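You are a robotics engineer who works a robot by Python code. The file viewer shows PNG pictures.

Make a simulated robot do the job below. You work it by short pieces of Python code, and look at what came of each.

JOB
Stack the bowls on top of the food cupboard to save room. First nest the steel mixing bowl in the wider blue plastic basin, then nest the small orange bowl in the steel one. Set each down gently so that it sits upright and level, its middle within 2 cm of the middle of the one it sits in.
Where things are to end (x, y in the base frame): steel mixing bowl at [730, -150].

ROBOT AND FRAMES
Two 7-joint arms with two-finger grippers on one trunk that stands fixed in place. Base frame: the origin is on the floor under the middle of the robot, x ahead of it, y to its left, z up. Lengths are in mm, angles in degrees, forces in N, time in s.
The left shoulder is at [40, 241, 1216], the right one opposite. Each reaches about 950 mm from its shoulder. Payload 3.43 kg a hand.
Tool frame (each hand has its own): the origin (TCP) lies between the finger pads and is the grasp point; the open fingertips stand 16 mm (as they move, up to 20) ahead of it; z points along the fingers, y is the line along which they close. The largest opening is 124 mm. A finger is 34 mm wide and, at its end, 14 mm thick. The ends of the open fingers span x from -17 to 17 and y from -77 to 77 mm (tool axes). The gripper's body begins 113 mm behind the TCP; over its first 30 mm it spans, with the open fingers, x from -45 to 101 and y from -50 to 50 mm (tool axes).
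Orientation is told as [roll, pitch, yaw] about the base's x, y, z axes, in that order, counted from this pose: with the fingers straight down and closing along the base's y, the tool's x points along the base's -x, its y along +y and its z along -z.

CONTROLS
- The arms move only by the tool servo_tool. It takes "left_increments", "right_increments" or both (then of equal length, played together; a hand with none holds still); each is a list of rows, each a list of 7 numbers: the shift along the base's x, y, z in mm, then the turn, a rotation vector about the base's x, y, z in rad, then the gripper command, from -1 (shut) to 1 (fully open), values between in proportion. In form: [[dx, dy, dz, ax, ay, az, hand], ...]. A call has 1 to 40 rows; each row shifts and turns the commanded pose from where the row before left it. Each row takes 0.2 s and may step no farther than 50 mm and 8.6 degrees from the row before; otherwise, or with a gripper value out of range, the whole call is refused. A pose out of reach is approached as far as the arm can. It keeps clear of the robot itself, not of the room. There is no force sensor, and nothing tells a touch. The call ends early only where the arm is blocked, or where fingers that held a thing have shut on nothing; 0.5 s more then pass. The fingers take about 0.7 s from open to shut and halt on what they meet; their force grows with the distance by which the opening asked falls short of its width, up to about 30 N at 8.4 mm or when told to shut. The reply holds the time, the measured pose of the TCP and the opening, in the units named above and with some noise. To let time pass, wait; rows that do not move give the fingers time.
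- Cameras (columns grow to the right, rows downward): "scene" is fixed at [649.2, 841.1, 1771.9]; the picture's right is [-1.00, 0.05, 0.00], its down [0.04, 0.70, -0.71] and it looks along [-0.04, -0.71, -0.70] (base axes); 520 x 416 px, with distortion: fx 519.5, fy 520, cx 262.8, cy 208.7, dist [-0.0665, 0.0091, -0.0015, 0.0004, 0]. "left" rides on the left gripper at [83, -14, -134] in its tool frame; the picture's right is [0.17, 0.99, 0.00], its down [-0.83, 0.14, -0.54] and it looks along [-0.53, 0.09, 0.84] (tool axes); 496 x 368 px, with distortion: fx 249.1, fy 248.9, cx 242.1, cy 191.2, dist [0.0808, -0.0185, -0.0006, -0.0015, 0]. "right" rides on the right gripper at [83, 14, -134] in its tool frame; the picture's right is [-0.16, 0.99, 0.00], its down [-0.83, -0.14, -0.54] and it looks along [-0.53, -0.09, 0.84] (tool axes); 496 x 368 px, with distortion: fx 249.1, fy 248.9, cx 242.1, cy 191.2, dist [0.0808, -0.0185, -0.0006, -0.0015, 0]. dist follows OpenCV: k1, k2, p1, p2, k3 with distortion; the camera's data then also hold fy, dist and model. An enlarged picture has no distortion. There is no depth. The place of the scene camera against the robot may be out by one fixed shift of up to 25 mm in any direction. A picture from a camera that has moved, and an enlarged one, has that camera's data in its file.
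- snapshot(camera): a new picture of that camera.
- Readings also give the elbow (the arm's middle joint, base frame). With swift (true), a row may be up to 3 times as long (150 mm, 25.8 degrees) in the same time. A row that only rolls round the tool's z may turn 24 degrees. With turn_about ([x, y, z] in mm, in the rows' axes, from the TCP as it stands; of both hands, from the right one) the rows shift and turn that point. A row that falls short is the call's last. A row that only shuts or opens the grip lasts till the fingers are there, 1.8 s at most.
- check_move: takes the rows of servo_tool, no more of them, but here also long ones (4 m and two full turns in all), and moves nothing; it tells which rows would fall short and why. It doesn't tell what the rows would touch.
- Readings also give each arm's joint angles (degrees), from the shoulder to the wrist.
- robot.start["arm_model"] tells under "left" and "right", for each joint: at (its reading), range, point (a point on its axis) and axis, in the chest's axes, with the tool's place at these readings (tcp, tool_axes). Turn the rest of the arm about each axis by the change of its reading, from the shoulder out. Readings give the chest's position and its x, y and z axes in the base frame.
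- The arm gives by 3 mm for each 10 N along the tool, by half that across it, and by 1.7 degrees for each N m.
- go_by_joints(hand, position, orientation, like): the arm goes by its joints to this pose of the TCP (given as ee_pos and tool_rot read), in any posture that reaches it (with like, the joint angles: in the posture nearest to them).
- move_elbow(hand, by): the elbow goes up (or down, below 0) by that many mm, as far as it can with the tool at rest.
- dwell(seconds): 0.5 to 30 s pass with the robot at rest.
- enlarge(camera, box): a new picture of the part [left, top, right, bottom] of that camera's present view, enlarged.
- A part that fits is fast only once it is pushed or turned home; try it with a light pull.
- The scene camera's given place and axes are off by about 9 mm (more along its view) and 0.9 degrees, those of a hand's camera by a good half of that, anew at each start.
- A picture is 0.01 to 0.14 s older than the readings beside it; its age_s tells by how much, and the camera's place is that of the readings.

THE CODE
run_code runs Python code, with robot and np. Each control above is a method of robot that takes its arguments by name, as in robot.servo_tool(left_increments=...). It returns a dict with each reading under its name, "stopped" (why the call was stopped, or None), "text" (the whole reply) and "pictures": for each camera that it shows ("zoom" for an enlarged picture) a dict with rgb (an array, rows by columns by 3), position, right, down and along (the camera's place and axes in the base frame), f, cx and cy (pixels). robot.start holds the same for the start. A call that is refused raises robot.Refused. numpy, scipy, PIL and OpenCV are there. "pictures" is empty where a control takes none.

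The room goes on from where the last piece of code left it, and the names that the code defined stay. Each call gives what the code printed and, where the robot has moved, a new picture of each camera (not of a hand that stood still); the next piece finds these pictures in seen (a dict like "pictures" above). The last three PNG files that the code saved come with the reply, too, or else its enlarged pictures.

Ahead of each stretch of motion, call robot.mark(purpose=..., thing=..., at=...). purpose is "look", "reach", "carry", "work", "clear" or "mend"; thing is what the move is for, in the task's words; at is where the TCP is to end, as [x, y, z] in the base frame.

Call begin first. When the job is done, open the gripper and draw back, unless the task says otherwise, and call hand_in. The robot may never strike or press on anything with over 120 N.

Request:
begin()

```text
The code runs in /workdir/runs/start0.
t: 0.0
left_ee_pos: [349.7, 225.4, 1126.6]
left_tool_rot: [-0.1, 0.0, 6.5]
left_grip_width: 123.9
left_joint angles: [103.4, 56.9, -74.6, 131.2, -114.6, 131.9, -143.5]
left_elbow: [255.7, 533.9, 1275.1]
right_ee_pos: [399.3, -115.4, 1122.2]
right_tool_rot: [0.1, 0.0, 6.3]
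right_grip_width: 124.2
right_joint angles: [108.2, 37.4, -84.5, 118.8, -110.0, 119.9, -143.6]
right_elbow: [335.3, -437.2, 1314.0]
chest position: [-0.7, -0.3, 1216.1]
chest axes: [[1.0, 0.0, 0.0], [0.0, 1.0, 0.0], [0.0, 0.0, 1.0]]
at 0 s; pictures: scene, right, left
```

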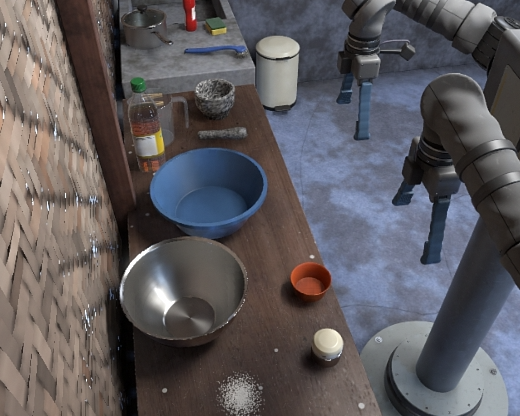

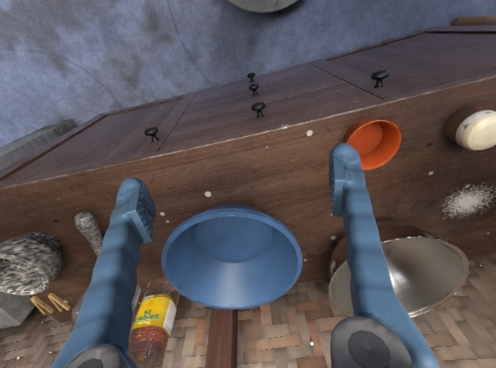

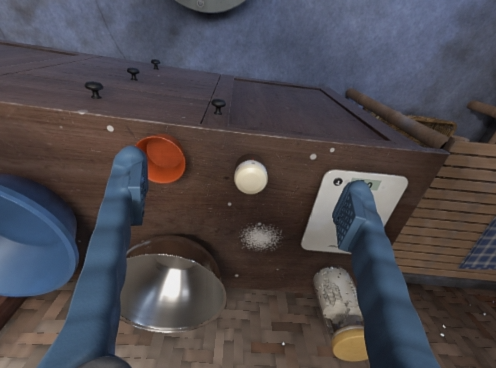

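```python
from PIL import Image
import cv2
print(robot.start.keys())
for k,p in robot.start['pictures'].items():
    print(k,{a:(b if a!='rgb' else b.shape) for a,b in p.items()})
print(robot.start['arm_model'])
z1=robot.enlarge(camera='scene',box=[105,135,285,360])['pictures']['zoom']
z2=robot.enlarge(camera='scene',box=[270,240,370,380])['pictures']['zoom']
z3=robot.enlarge(camera='scene',box=[100,60,285,250])['pictures']['zoom']
for z in (z1,z2,z3): print({a:(b if a!='rgb' else b.shape) for a,b in z.items()})
```

```text
dict_keys(['stopped', 'text', 't', 'left_ee_pos', 'left_tool_rot', 'left_grip_width', 'left_joint angles', 'left_elbow', 'right_ee_pos', 'right_tool_rot', 'right_grip_width', 'right_joint angles', 'right_elbow', 'chest position', 'chest axes', 'pictures', 'arm_model'])
scene {'position': array([ 649.2,  841.1, 1771.9]), 'right': array([-0.9987,  0.0502,  0.    ]), 'down': array([ 0.0354,  0.7041, -0.7092]), 'along': array([-0.0356, -0.7083, -0.705 ]), 'f': 519.5, 'cx': 262.8, 'cy': 208.7, 'fy': 520.0, 'dist': array([-0.0665,  0.0091, -0.0015,  0.0004,  0.    ]), 'model': 'radial', 'age_s': 0.104, 'rgb': (416, 520, 3)}
right {'position': array([ 316.5, -110.7, 1257.7]), 'right': array([ 5.770e-02,  9.983e-01, -3.000e-04]), 'down': array([ 0.8405, -0.0485,  0.5396]), 'along': array([ 0.5387, -0.0313, -0.842 ]), 'f': 249.1, 'cx': 242.1, 'cy': 191.2, 'fy': 248.9, 'dist': array([ 0.0808, -0.0185, -0.0006, -0.0015,  0.    ]), 'model': 'radial', 'age_s': 0.093, 'rgb': (368, 496, 3)}
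left {'position': array([ 268.3,  202. , 1261.5]), 'right': array([-0.2765,  0.961 , -0.0036]), 'down': array([0.8098, 0.235 , 0.5376]), 'along': array([ 0.5175,  0.1457, -0.8432]), 'f': 249.1, 'cx': 242.1, 'cy': 191.2, 'fy': 248.9, 'dist': array([ 0.0808, -0.0185, -0.0006, -0.0015,  0.    ]), 'model': 'radial', 'age_s': 0.116, 'rgb': (368, 496, 3)}
{'left': {'at': [103.38, 56.95, -74.57, 131.16, -114.55, 131.93, -143.47], 'range': [[-66.0, 170.0], [-23.0, 147.0], [-147.0, 147.0], [2.0, 144.0], [-164.0, 164.0], [-164.0, 164.0], [-172.0, 172.0]], 'point': [[40.0, 168.3, 0.0], [40.0, 241.2, 0.0], [98.3, 333.3, 13.9], [257.0, 531.8, 60.1], [305.3, 439.9, 99.2], [349.7, 225.5, 156.3], [349.6, 225.4, 101.3]], 'axis': [[0.0, -1.0, 0.0], [-0.2313, 0.0, 0.9729], [-0.5306, -0.8382, -0.1262], [0.4399, -0.1451, -0.8862], [-0.1963, 0.9475, -0.2526], [0.4337, 0.7506, 0.4984], [0.0007, 0.0019, 1.0]], 'slides': [False, False, False, False, False, False, False], 'tcp': [349.5, 225.0, -88.7], 'tool_axes': [[-0.9936, -0.1132, 0.001], [-0.1132, 0.9936, -0.0018], [-0.0007, -0.0019, -1.0]]}, 'right': {'at': [108.23, 37.36, -84.52, 118.83, -109.98, 119.9, -143.59], 'range': [[-66.0, 170.0], [-23.0, 147.0], [-147.0, 147.0], [2.0, 144.0], [-164.0, 164.0], [-164.0, 164.0], [-172.0, 172.0]], 'point': [[40.0, -168.4, 0.0], [40.0, -241.3, 0.0], [123.0, -307.9, 27.3], [333.5, -438.8, 99.8], [374.3, -338.5, 124.1], [399.7, -115.5, 152.4], [399.7, -115.4, 97.4]], 'axis': [[0.0, -1.0, 0.0], [0.3127, 0.0, -0.9498], [0.7549, -0.6069, 0.2486], [-0.3664, -0.076, 0.9273], [0.1124, 0.9858, 0.1251], [-0.5871, 0.6376, -0.4988], [-0.0006, 0.0016, -1.0]], 'slides': [False, False, False, False, False, False, False], 'tcp': [399.6, -115.1, -92.6], 'tool_axes': [[-0.9941, -0.1087, 0.0005], [-0.1087, 0.9941, 0.0016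], [-0.0006, 0.0016, -1.0]]}}
{'position': array([ 649.2,  841.1, 1771.9]), 'right': array([-0.9987,  0.0502,  0.    ]), 'down': array([ 0.0354,  0.7041, -0.7092]), 'along': array([-0.0356, -0.7083, -0.705 ]), 'f': 953.3, 'cx': 386.1, 'cy': 135.8, 'age_s': 0.104, 'rgb': (417, 520, 3)}
{'position': array([ 649.2,  841.1, 1771.9]), 'right': array([-0.9987,  0.0502,  0.    ]), 'down': array([ 0.0354,  0.7041, -0.7092]), 'along': array([-0.0356, -0.7083, -0.705 ]), 'f': 1528.3, 'cx': 89.9, 'cy': -92.1, 'age_s': 0.104, 'rgb': (417, 520, 3)}
{'position': array([ 649.2,  841.1, 1771.9]), 'right': array([-0.9987,  0.0502,  0.    ]), 'down': array([ 0.0354,  0.7041, -0.7092]), 'along': array([-0.0356, -0.7083, -0.705 ]), 'f': 1130.4, 'cx': 414.9, 'cy': 326.6, 'age_s': 0.104, 'rgb': (417, 520, 3)}
at 0 s; pictures: 002_zoom.png, 003_zoom.png, 004_zoom.png
```

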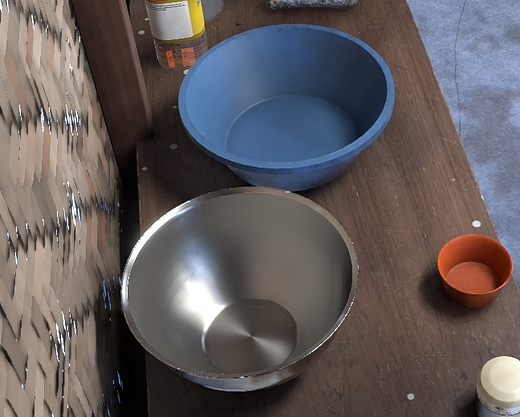

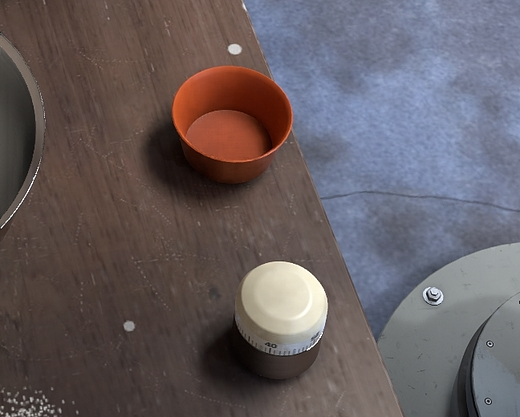

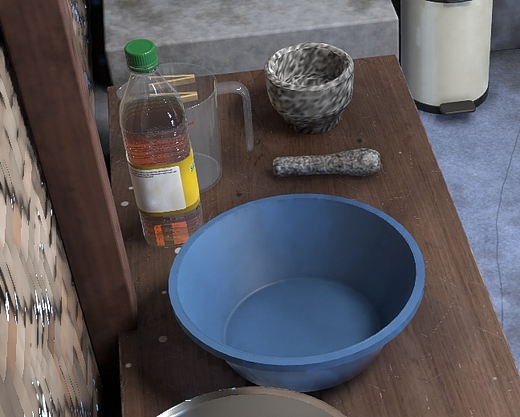

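```python
Z={}
def zoom(cam,box,name):
    z=robot.enlarge(camera=cam,box=box)['pictures']['zoom']; Z[name]=z
    print(name,z['rgb'].shape,z['f'],z['cx'],z['cy'])
    return z
def show(name,scale=2,fn=None):
    im=Image.fromarray(Z[name]['rgb']); im=im.resize((im.width*scale,im.height*scale),Image.BICUBIC); im.save(fn or (name+'.png'))
Z['s_both']=z1;Z['s_or0']=z2;Z['s_blue0']=z3
zoom('right',[150,180,315,320],'r_blue')
zoom('right',[320,200,480,330],'r_steel')
zoom('right',[295,100,415,190],'r_or')
zoom('left',[105,225,245,340],'l_steel')
zoom('left',[100,110,210,200],'l_or')
zoom('left',[0,160,150,310],'l_blue')
zoom('scene',[110,225,260,355],'s_steel')
zoom('scene',[140,135,280,245],'s_blue')
zoom('scene',[275,245,350,310],'s_or')
for n in ['r_blue','r_steel','r_or']: show(n)
```

```text
r_blue (369, 496, 3) 667.0 272.6 29.9
r_steel (369, 496, 3) 724.4 -192.1 -24.9
r_or (369, 496, 3) 1033.0 -208.8 373.3
l_steel (369, 496, 3) 817.8 462.6 -108.6
l_or (369, 496, 3) 1030.2 600.1 332.5
l_blue (369, 496, 3) 626.1 624.3 77.3
s_steel (417, 520, 3) 1644.7 509.1 -51.7
s_blue (417, 520, 3) 1920.4 456.2 277.8
s_or (417, 520, 3) 3310.4 -58.3 -231.4
at 0 s; pictures: r_blue.png, r_steel.png, r_or.png
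```

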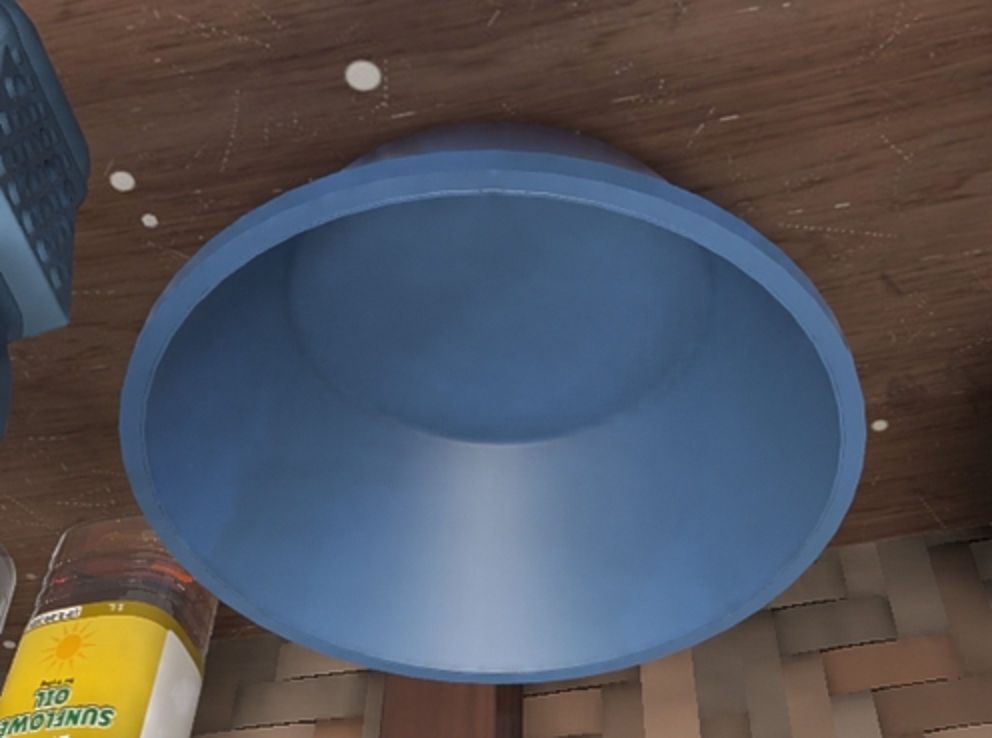

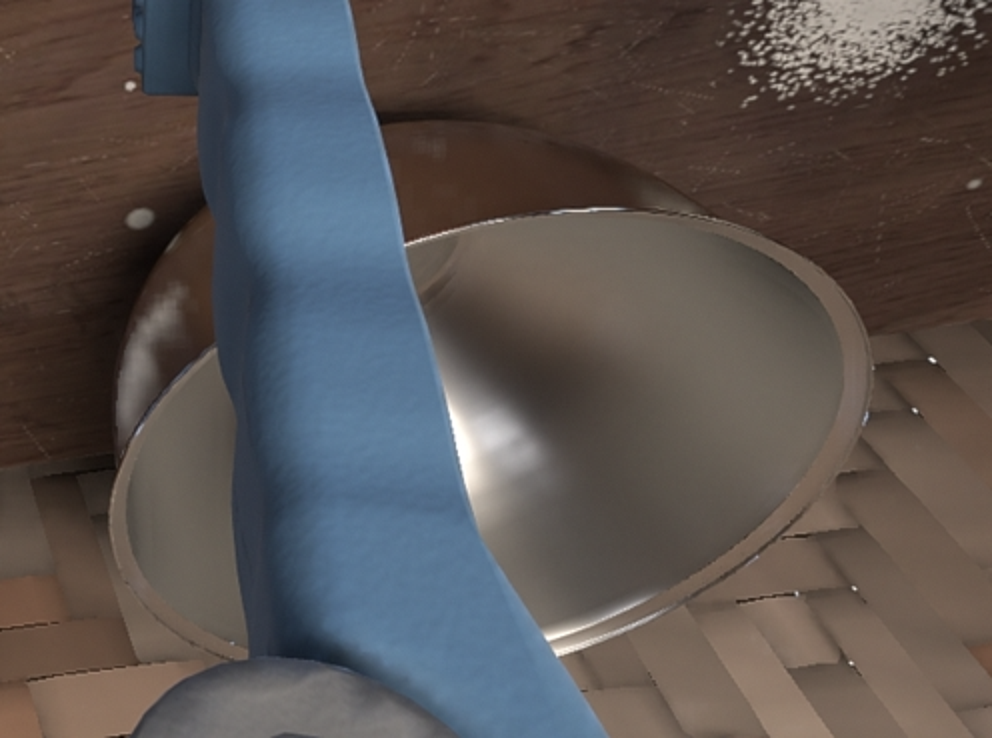

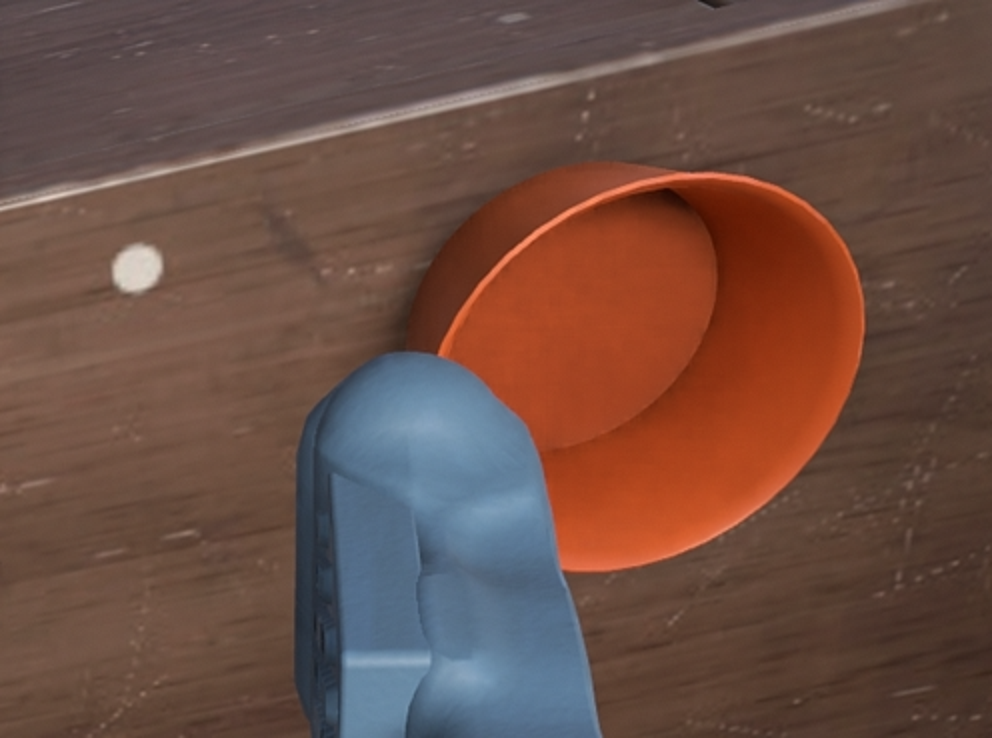

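```python
for n in ['l_blue','l_steel','l_or']: show(n)
```

```text
at 0 s; pictures: l_blue.png, l_steel.png, l_or.png
```

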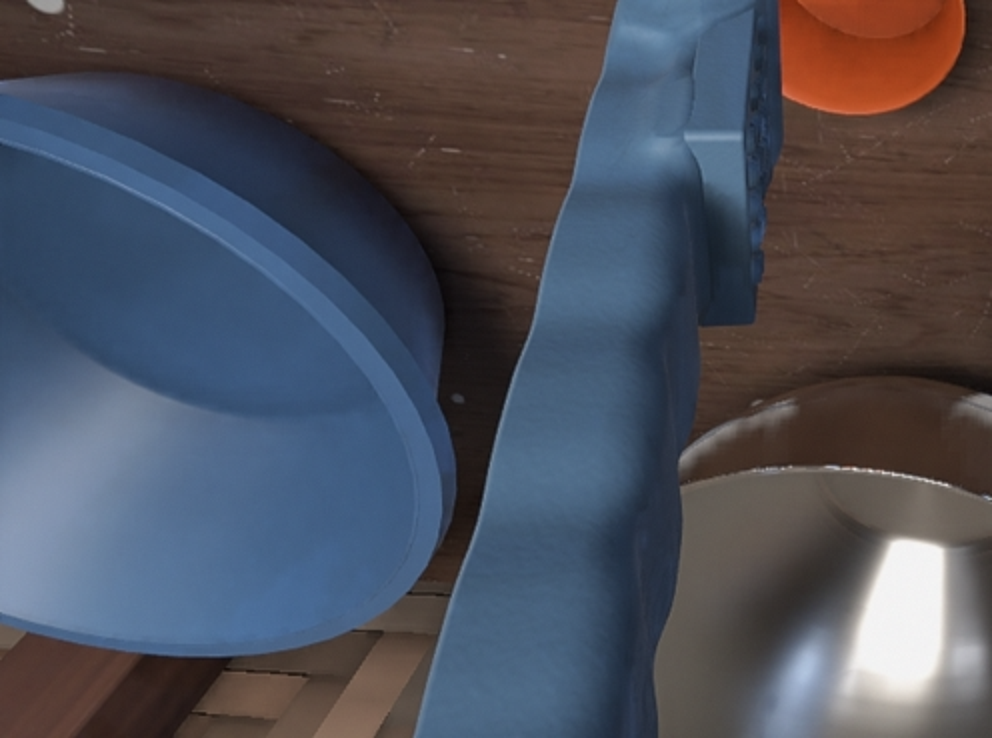

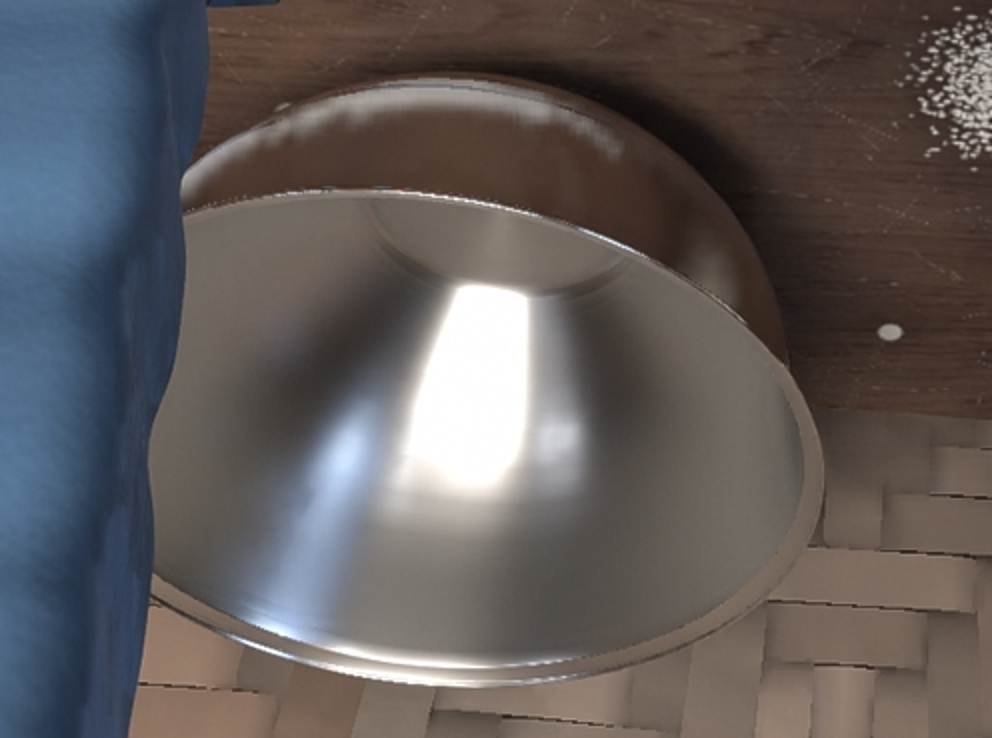

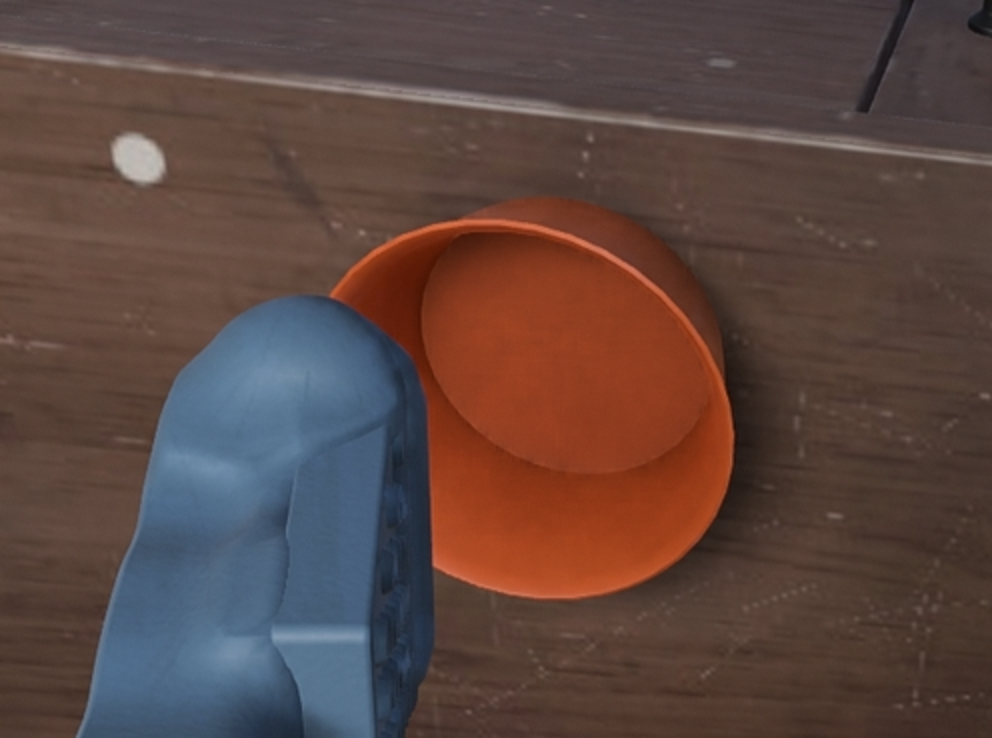

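```python
for n in ['s_blue','s_steel','s_or']: show(n)
```

```text
at 0 s; pictures: s_blue.png, s_steel.png, s_or.png
```

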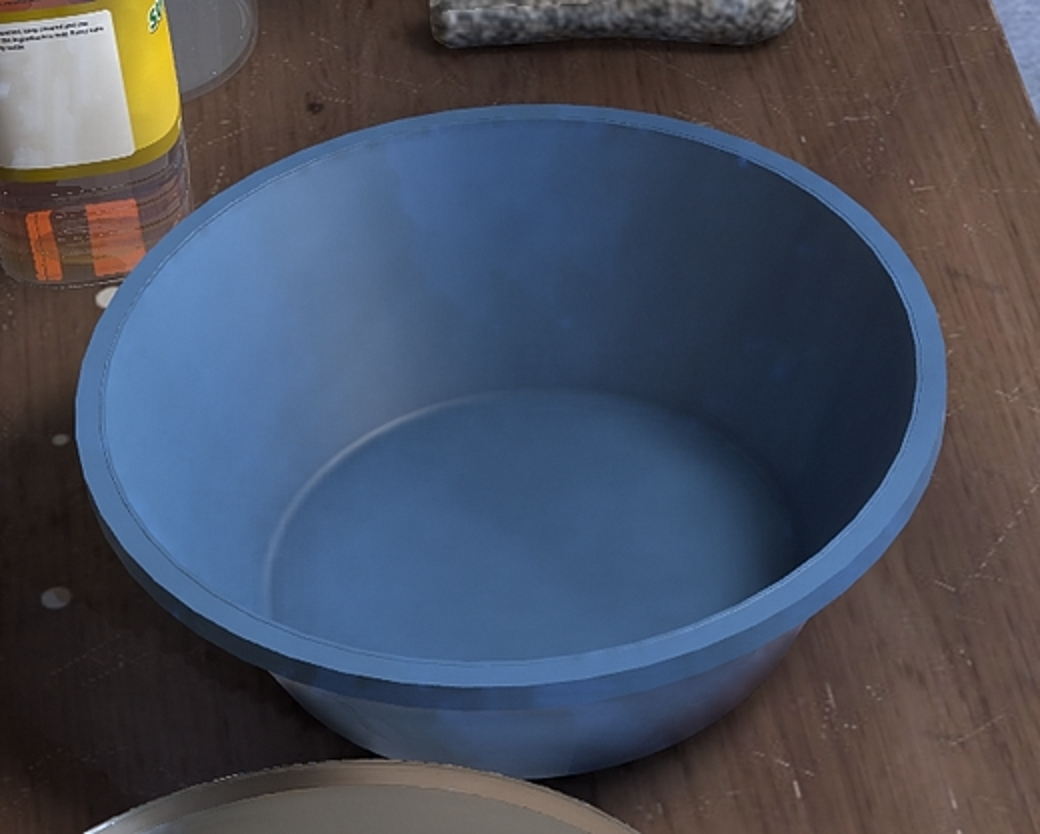

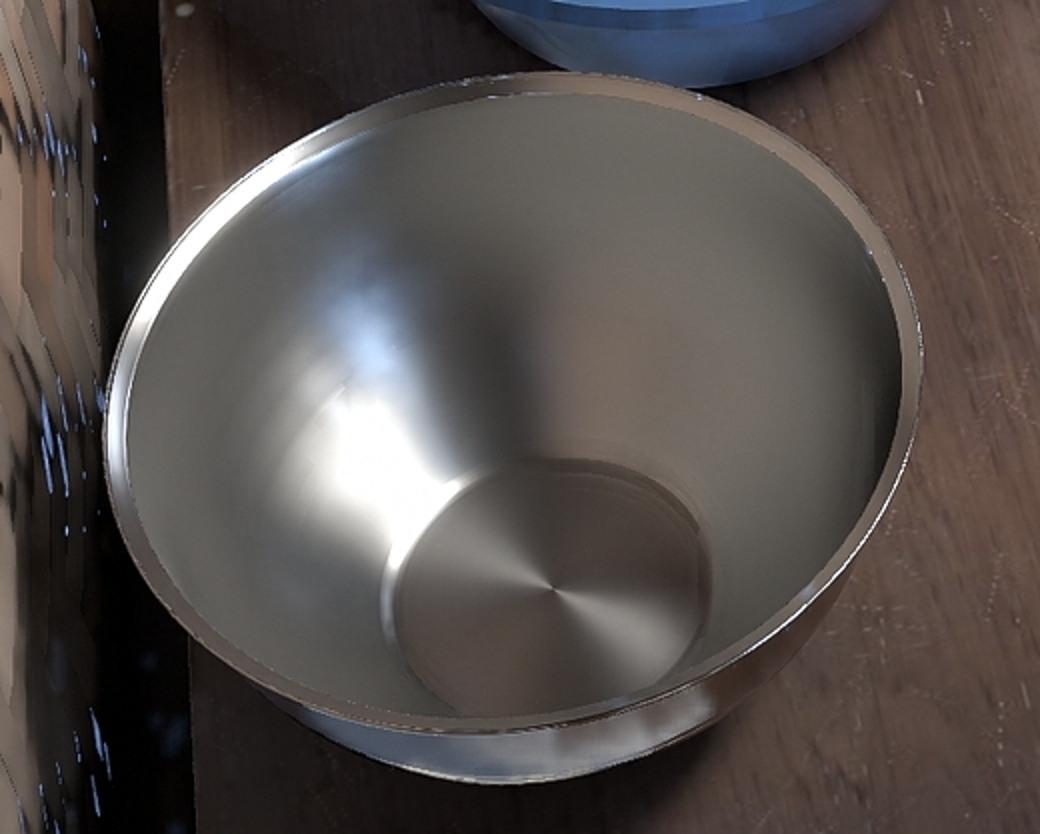

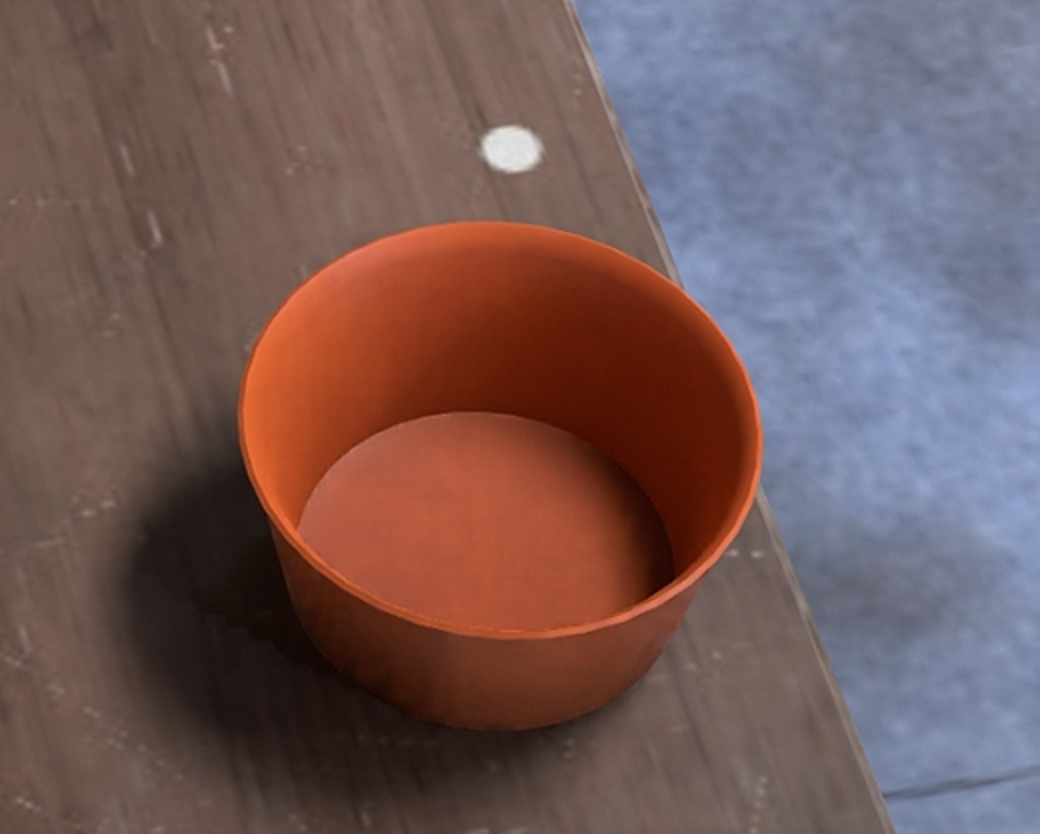

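```python
from scipy.optimize import least_squares
from scipy.spatial.transform import Rotation as Rot
def camR(p): return np.stack([p['right'],p['down'],p['along']],1)
def ray(p,uv,s=2,corr=None):
    uv=np.atleast_2d(np.array(uv,float)); uv=(uv+0.5)/s-0.5
    if 'dist' in p:
        K=np.array([[p['f'],0,p['cx']],[0,p['fy'],p['cy']],[0,0,1]])
        n=cv2.undistortPoints(uv.reshape(-1,1,2),K,np.array(p['dist'])).reshape(-1,2)
    else: n=(uv-[p['cx'],p['cy']])/p['f']
    d=np.c_[n,np.ones(len(n))]; R=camR(p); o=np.array(p['position'],float)
    if corr is not None:
        o=o+R@corr[:3]; R=R@Rot.from_rotvec(corr[3:]).as_matrix()
    d=d@R.T
    return o,d/np.linalg.norm(d,axis=1)[:,None]
def proj(p,X,s=2,corr=None):
    R=camR(p); o=np.array(p['position'],float)
    if corr is not None:
        o=o+R@corr[:3]; R=R@Rot.from_rotvec(corr[3:]).as_matrix()
    c=(np.atleast_2d(X)-o)@R
    if 'dist' in p:
        K=np.array([[p['f'],0,p['cx']],[0,p['fy'],p['cy']],[0,0,1]])
        uv=cv2.projectPoints(c.reshape(-1,1,3),np.zeros(3),np.zeros(3),K,np.array(p['dist']))[0].reshape(-1,2)
    else: uv=c[:,:2]/c[:,2:]*p['f']+[p['cx'],p['cy']]
    return (uv+0.5)*s-0.5
def tri(obs,C=None):
    A=np.zeros((3,3));b=np.zeros(3);L=[]
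    for n,uv in obs:
        o,d=ray(Z[n],uv,corr=None if C is None else C[n[0]]);d=d[0];M=np.eye(3)-np.outer(d,d);A+=M;b+=M@o;L.append((o,M))
    X=np.linalg.solve(A,b);return X,[round(np.linalg.norm(M@(X-o)),1) for o,M in L]
print(tri([('r_or',(137,268)),('l_or',(138,159))]),tri([('r_or',(137,268)),('l_or',(138,159)),('s_or',(511,149))]))
print(tri([('r_blue',(879,425)),('l_blue',(458,398))]))
print(tri([('r_steel',(974,184)),('l_steel',(890,331))]))
circ={
'blue':{'r_blue':[(120,420),(135,500),(200,591),(300,645),(400,674),(500,683),(600,674),(700,644),(800,576),(850,503),(865,430),(850,360),(490,170),(600,180),(350,187)],
 's_blue':[(76,410),(95,333),(150,251),(250,174),(400,120),(540,104),(700,125),(820,181),(900,254),(946,385),(920,485),(850,568),(700,650),(490,686),(300,659),(180,597),(100,500)],
 'l_blue':[(100,651),(200,657),(300,645),(380,612),(430,550),(440,490),(415,402),(350,311),(250,230),(100,152)]},
'steel':{'r_steel':[(109,515),(130,440),(190,367),(420,241),(500,217),(600,208),(700,215),(800,255),(860,320),(874,380),(850,460),(780,540),(700,595),(600,642),(200,648),(135,590)],
 'l_steel':[(200,208),(280,193),(360,189),(460,197),(560,221),(660,263),(750,326),(805,400),(825,480),(800,560),(740,617),(650,661),(550,683),(460,687),(350,677),(250,650),(170,610)],
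 's_steel':[(104,430),(125,330),(180,240),(270,158),(400,95),(550,71),(700,93),(800,147),(880,230),(923,360),(905,470),(850,565),(750,652),(620,712),(480,733),(350,720),(230,668),(140,570)]},
'or':{'r_or':[(440,350),(480,285),(540,228),(620,187),(705,171),(780,187),(840,238),(864,315),(845,405),(790,480),(700,545),(600,571)],
 'l_or':[(335,290),(400,237),(490,219),(580,238),(660,288),(715,360),(734,440),(715,520),(650,578),(555,599),(480,588)],
 's_or':[(239,415),(260,335),(320,272),(400,233),(490,221),(590,238),(680,287),(740,360),(763,445),(740,530),(680,594),(600,629),(520,639),(420,624),(330,579),(265,505)]},
'or_in':{'r_or':[(690,205),(717,270),(700,345),(640,412),(560,449)],'l_or':[(445,250),(422,320),(445,395),(510,453),(600,473),(670,450),(708,400)],'s_or':[(302,520),(340,458),(400,423),(470,411),(550,424),(620,465),(665,530)]},
'blue_in':{'r_blue':[(288,290),(310,355),(400,420),(500,443),(600,424),(680,368),(715,290)],'s_blue':[(270,580),(290,510),(350,448),(440,405),(550,390),(680,412),(770,480)],'l_blue':[(60,320),(150,385),(270,415),(350,405)]},
'steel_in':{'s_steel':[(394,600),(415,535),(480,485),(560,471),(640,490),(695,545),(703,600),(680,665),(420,680)],'l_steel':[(372,205),(395,245),(450,277),(560,287),(610,268)]}
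}
pts={'A':[('r_or',(137,268)),('l_or',(138,159)),('s_or',(511,149))],
'C':[('r_blue',(879,425)),('l_blue',(458,398))],
'D':[('r_steel',(974,184)),('l_steel',(890,331))]}
def cres(p,uv,c,corr):
    th=np.linspace(0,2*np.pi,721)
    X=np.c_[c[0]+c[3]*np.cos(th),c[1]+c[3]*np.sin(th),np.full_like(th,c[2])]
    q=proj(p,X,corr=corr); uv=np.array(uv,float)
    i=np.argmin(((uv[:,None]-q[None,:-1])**2).sum(2),1)
    t=q[i+1]-q[i];t/=np.linalg.norm(t,axis=1)[:,None];e=uv-q[i]
    return e[:,0]*t[:,1]-e[:,1]*t[:,0]
c0={'blue':[730,-150,940,145],'steel':[780,160,950,125],'or':[530,110,880,45],'or_in':[530,110,830,35],'blue_in':[730,-150,830,90],'steel_in':[780,160,830,50]}
def bundle(circ,pts,c0):
    cn=list(circ);pn=list(pts)
    x0=np.r_[np.zeros(18),np.concatenate([c0[k] for k in cn]),np.concatenate([tri(pts[k])[0] for k in pn])]
    def unp(x):
        C={k:x[6*i:6*i+6]*[1,1,1,.001,.001,.001] for i,k in enumerate('slr')}
        cs={k:x[18+4*i:22+4*i] for i,k in enumerate(cn)};o=18+4*len(cn)
        return C,cs,{k:x[o+3*i:o+3*i+3] for i,k in enumerate(pn)}
    def f(x):
        C,cs,P=unp(x);r=[x[:6]/[13,13,15,10,10,10],x[6:12]/[3,3,4,5.5,5.5,5.5],x[12:18]/[3,3,4,5.5,5.5,5.5]]
        for k in cn:
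            for n,uv in circ[k].items(): r.append(cres(Z[n],uv,cs[k],C[n[0]])/(5 if k in('blue_in','steel_in') else 2))
        for k in pn:
            for n,uv in pts[k]: r.append((proj(Z[n],P[k],corr=C[n[0]])[0]-uv)/1.5)
        zs=np.array([P[k][2] for k in pn if len(k)==1]); r.append((zs-zs.mean())/0.5)
        return np.concatenate(r)
    s=least_squares(f,x0,loss='soft_l1',diff_step=None,x_scale=1.0)
    C,cs,P=unp(s.x);cov=np.linalg.inv(s.jac.T@s.jac);_,sd,_=unp(np.sqrt(np.diag(cov)))
    print('rms',np.sqrt(np.mean(s.fun**2)))
    for k in C: print(k,C[k][:3].round(1),np.degrees(C[k][3:]).round(2))
    for k in cs: print(k,cs[k].round(1),sd[k].round(1))
    for k in P: print(k,P[k].round(1))
    return C,cs,P
C,cs,P=bundle(circ,pts,c0)
```

```text
(array([488.01532974,   7.39397456, 796.84034113]), [np.float64(0.3), np.float64(0.3)]) (array([490.26126772,  10.52109514, 783.18263931]), [np.float64(2.3), np.float64(8.6), np.float64(9.9)])
(array([704.1709205 ,  -7.50914782, 898.52888053]), [np.float64(11.4), np.float64(11.4)])
(array([657.03431907, 301.42393516, 921.52595788]), [np.float64(12.2), np.float64(12.2)])
rms 7.892201649273261
s [ 284.9 -214.8  935.5] [ 0.06  0.32 -0.5 ]
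l [-174.1    2.     4. ] [ 0.04  0.74 -0.02]
r [143.6  -2.4  -4.2] [0.35 0.06 0.53]
blue [ 324.5   32.5 1256.5    1.4] [ 6.  19.1  5.7  1.5]
steel [3.2480e+02 3.5500e+01 1.2567e+03 1.2000e+00] [ 6.3 19.1  5.5  1.3]
or [3.223e+02 3.490e+01 1.256e+03 4.000e-01] [ 4.7 19.1  6.   0.5]
or_in [3.2230e+02 3.4900e+01 1.2556e+03 3.0000e-01] [ 4.7 19.1  6.3  0.3]
blue_in [3.2440e+02 3.2500e+01 1.2556e+03 9.0000e-01] [ 6.  19.1  6.3  1. ]
steel_in [3.2490e+02 3.5600e+01 1.2556e+03 5.0000e-01] [ 6.3 19.1  6.3  0.5]
A [ 322.1   34.  1255.6]
C [ 324.3   33.9 1256.5]
D [ 323.8   36.7 1256.7]
at 0 s; pictures: none, as the robot has not moved
```

```python
def onz(n,uv,z,C=None,s=2):
    o,d=ray(Z[n],uv,s=s,corr=None if C is None else C[n[0]]);return o+d*((z-o[2])/d[:,2:])
for n,L in {'r_blue':[(363,75),(122,181),(149,220),(879,425),(8,645)],'r_steel':[(130,86),(140,218),(974,184)],'l_blue':[(458,398),(757,402)],'l_steel':[(890,331),(283,106)],'s_blue':[(110,298),(60,439),(55,597)],'s_steel':[(184,10)],'s_or':[(511,149)],'s_or0':[(258,652)]}.items():
    print(n);print(onz(n,L,797).round())
zoom('left',[190,130,340,300],'l_mid')
zoom('scene',[150,320,380,416],'s_mid')
zoom('right',[390,90,496,250],'r_mid')
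for n in ['l_mid','s_mid','r_mid']: show(n)
```

```text
r_blue
[[ 614. -204.  797.]
 [ 663. -316.  797.]
 [ 685. -309.  797.]
 [ 836.   25.  797.]
 [ 989. -457.  797.]]
r_steel
[[688.  74. 797.]
 [760.  88. 797.]
 [761. 436. 797.]]
l_blue
[[804. -60. 797.]
 [764.  85. 797.]]
l_steel
[[825. 344. 797.]
 [764.  85. 797.]]
s_blue
[[ 903. -295.  797.]
 [ 913. -216.  797.]
 [ 906. -133.  797.]]
s_steel
[[942. -90. 797.]]
s_or
[[489.  33. 797.]]
s_or0
[[594. 283. 797.]]
l_mid (369, 496, 3) 545.8 198.5 133.4
s_mid (417, 520, 3) 1156.9 255.1 -67.0
r_mid (369, 496, 3) 591.5 -93.9 232.4
at 0 s; pictures: l_mid.png, s_mid.png, r_mid.png
```

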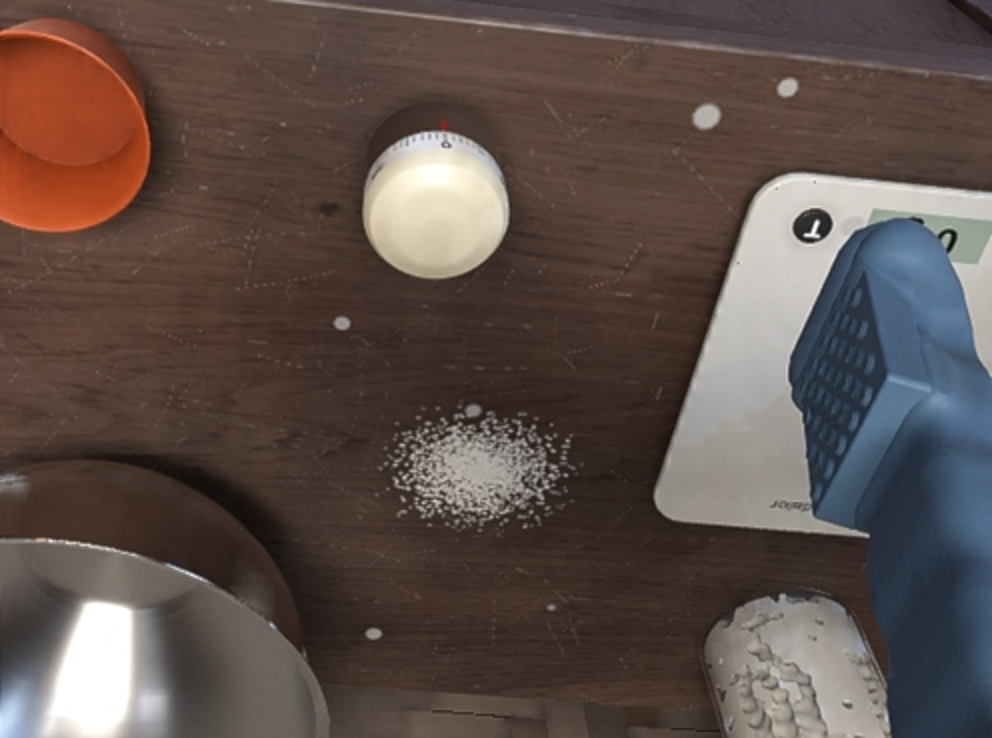

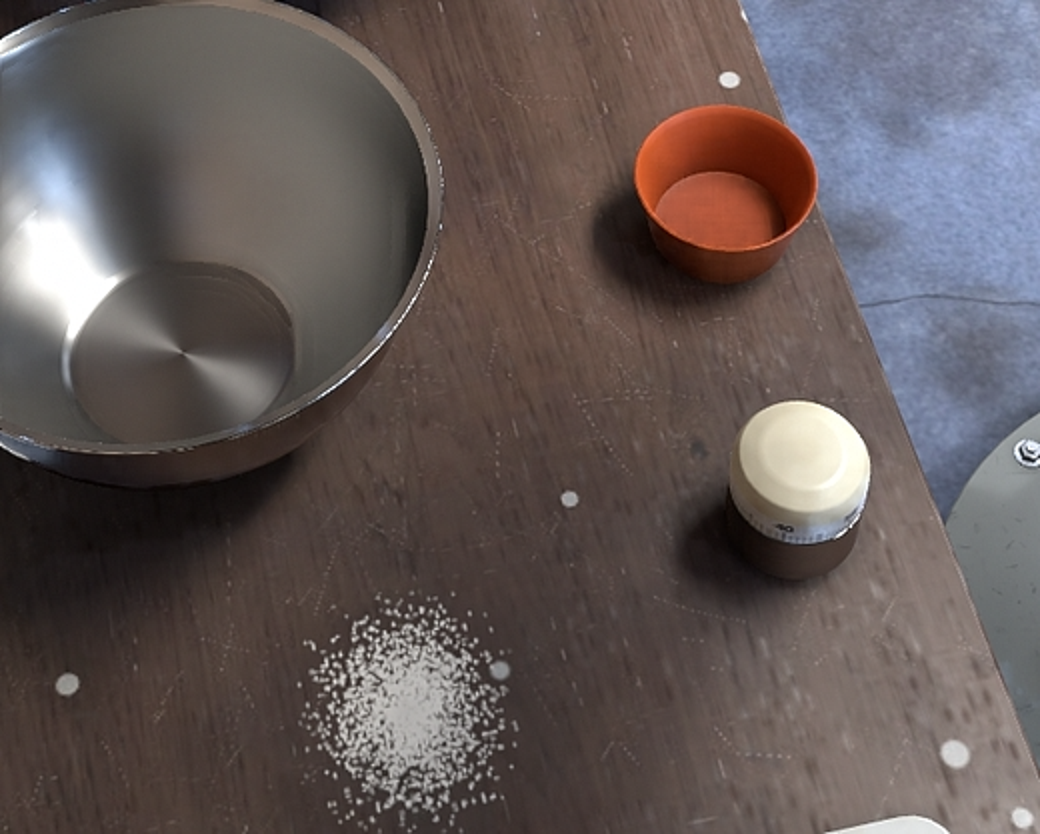

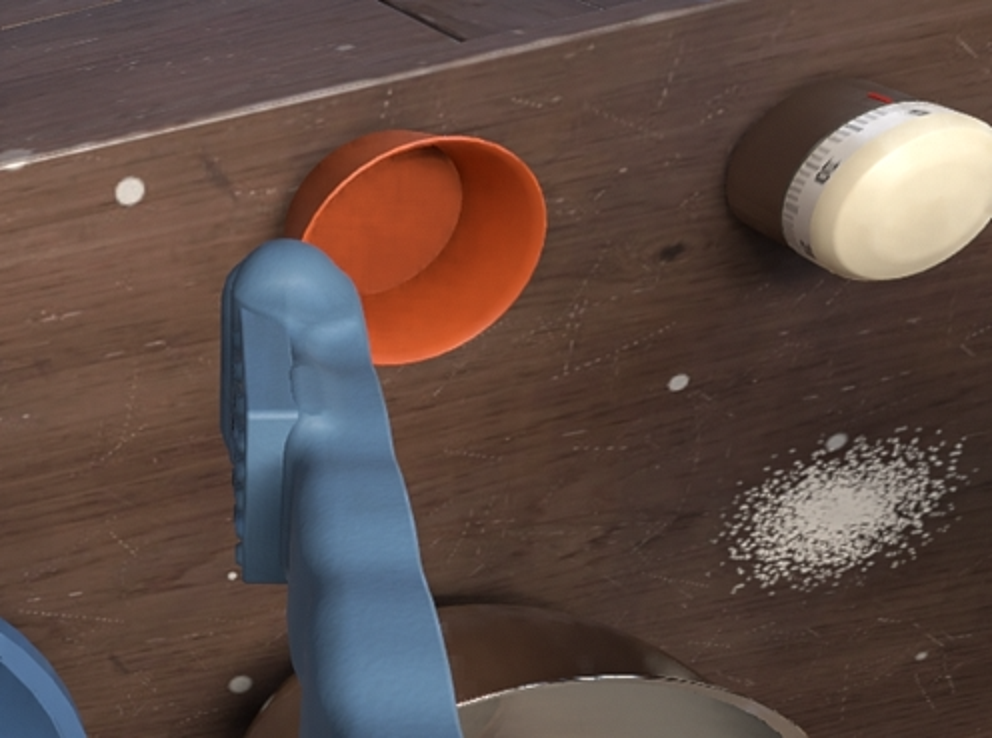

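```python
pts={'A':[('r_or',(137,268)),('l_or',(138,159)),('s_or',(511,149))],
'B':[('l_mid',(342,323)),('s_mid',(570,499)),('r_mid',(678,382))],
'C':[('l_mid',(473,411)),('s_mid',(500,670)),('r_mid',(836,441))],
'D':[('l_mid',(374,634)),('s_mid',(67,684))],
'E':[('l_mid',(706,116)),('s_mid',(955,753))],
'F':[('l_mid',(787,87)),('s_mid',(1022,818))],
'G':[('l_mid',(551,607)),('r_mid',(921,656))],
}
c0={'blue':[730,-150,910,145],'steel':[780,160,920,125],'or':[510,120,845,45],'or_in':[510,120,800,35],'blue_in':[730,-150,800,90],'steel_in':[780,160,800,50]}
C,cs,P=bundle(circ,pts,c0)
print(onz('s_steel',[(553,589)],P['A'][2]+2,C))
```

```text
rms 0.6702449723568928
s [ -8.9  -9.7 -11.6] [ 0.04  0.2  -0.45]
l [-1.3 -2.3  5. ] [0.02 0.78 0.01]
r [ 1.5  0.9 -4.8] [0.35 0.16 0.43]
blue [ 742.1 -154.8  891.1  150.1] [7.2 4.3 7.2 2. ]
steel [784.1 181.7 916.6 133. ] [7.6 3.8 7.  1.7]
or [505.  115.7 835.5  46.9] [4.7 2.9 7.7 0.6]
or_in [504.9 115.6 794.6  34.7] [4.7 2.9 8.2 0.5]
blue_in [ 740.  -154.6  792.5   99. ] [7.3 4.5 8.6 2.1]
steel_in [785.3 184.6 793.2  54.6] [7.6 4.1 8.4 1.1]
A [488.1  14.  790.3]
B [594.5 270.5 790. ]
C [631.8 355.3 790. ]
D [826.8 353.6 790. ]
E [432.7 402.8 790.2]
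F [409.  432.5 790.1]
G [771.1 453.9 790. ]
[[783.80815497 182.19192746 792.26906625]]
at 0 s; pictures: none, as the robot has not moved
```

```python
sil={'l_steel':[(200,160),(280,112),(360,83),(450,73),(540,85),(620,115),(700,175),(750,240),(780,310),(788,360)],
'r_steel':[(114,450),(117,360),(140,290),(200,212),(400,121),(480,120),(560,138),(640,170),(700,207)],
's_steel':[(270,700),(350,750),(440,778),(520,785),(620,765),(720,720),(800,650),(845,580)]}
zs=np.arange(790,921,5.)
rr=[]
for n,L in sil.items():
    rr.append(np.array([np.linalg.norm(onz(n,L,z,C)[:,:2]-cs['steel'][:2],axis=1).min() for z in zs]))
print(np.c_[zs-790,np.array(rr).T].round(1))
# lip inner circle
lip={'s_steel':[(127,430),(150,325),(215,240),(300,167),(420,114),(550,94),(690,115),(790,168),(865,245),(901,360),(885,470),(480,718),(350,705),(240,655),(165,570)],
'l_steel':[(790,405),(805,470),(785,545),(720,607),(640,645),(540,665)],'r_steel':[(127,510),(145,575),(842,375),(820,450),(750,530),(660,590),(810,290)]}
s=least_squares(lambda c:np.concatenate([cres(Z[n],uv,c,C[n[0]]) for n,uv in lip.items()]),cs['steel']-[0,0,4,6]);print(s.x,cs['steel'],np.abs(s.fun).max())
lipb={'s_blue':[(103,410),(125,325),(200,230),(300,167),(420,130),(550,118),(700,140),(810,195),(885,270),(917,375),(890,470),(820,550),(700,622),(490,660),(320,638),(200,580),(130,500)],
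'r_blue':[(146,420),(200,303),(300,233),(490,192),(680,235),(790,315),(840,430),(780,577),(500,670),(230,600)]}
s=least_squares(lambda c:np.concatenate([cres(Z[n],uv,c,C[n[0]]) for n,uv in lipb.items()]),cs['blue']-[0,0,0,10]);print(s.x,cs['blue'],np.abs(s.fun).max())
R0=np.diag([-1.,1,-1])
def toolR(rpy): return Rot.from_euler('xyz',rpy,degrees=True).as_matrix()@R0
Rl=toolR(robot.start['left_tool_rot']);pl=np.array(robot.start['left_ee_pos'])
o,d=ray(Z['l_mid'],[(866,272),(886,380),(815,515),(800,385)],corr=C['l'])
o=Rl.T@(o-pl);d=d@Rl
print(o,(o+d*((62-o[1])/d[:,1:2])).round(1))
zoom('scene',[380,130,480,275],'s_lh');zoom('scene',[315,20,425,150],'s_rh');zoom('left',[310,165,440,368],'l_f')
for n in ['s_lh','s_rh','l_f']: show(n)
```

```text
[[  0.   59.1  63.6  75. ]
 [  5.   64.   67.5  77.9]
 [ 10.   68.9  71.6  80.9]
 [ 15.   73.8  75.8  83.8]
 [ 20.   78.7  80.2  86.8]
 [ 25.   83.6  84.7  89.7]
 [ 30.   88.5  89.2  92.7]
 [ 35.   93.4  93.9  95.7]
 [ 40.   98.2  98.6  98.6]
 [ 45.  101.6 102.7 101.6]
 [ 50.  105.2 105.8 104.6]
 [ 55.  108.2 108.2 107.5]
 [ 60.  110.8 110.9 110.5]
 [ 65.  113.4 113.5 112.9]
 [ 70.  115.4 114.7 114.6]
 [ 75.  116.7 116.4 116.1]
 [ 80.  117.8 118.3 117.6]
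 [ 85.  118.4 118.8 119.3]
 [ 90.  119.3 119.7 120.9]
 [ 95.  120.5 120.9 122.7]
 [100.  122.1 122.5 124.5]
 [105.  123.9 124.4 126.4]
 [110.  126.1 126.7 128.3]
 [115.  128.5 129.3 130.3]
 [120.  131.3 132.2 132.4]
 [125.  134.2 135.4 134.5]
 [130.  137.4 138.9 136.6]]
[784.37526137 181.8793233  912.53220405 125.96894251] [784.0959458  181.68615781 916.61166451 132.97240539] 3.716067755413928
[ 742.80212774 -154.89671775  892.40533146  140.17123962] [ 742.10804193 -154.75702217  891.06396497  150.082187  ] 7.513331622398598
[  82.58761066  -15.41863366 -129.38038137] [[ 15.   62.   -5.8]
 [  7.9  62.  -20.4]
 [-16.2  62.  -20.4]
 [ -6.9  62.   -3.1]]
s_lh (417, 520, 3) 1477.7 -220.2 225.9
s_rh (417, 520, 3) 1638.5 -81.8 602.3
l_f (369, 496, 3) 466.7 30.4 48.7
at 0 s; pictures: s_lh.png, s_rh.png, l_f.png
```

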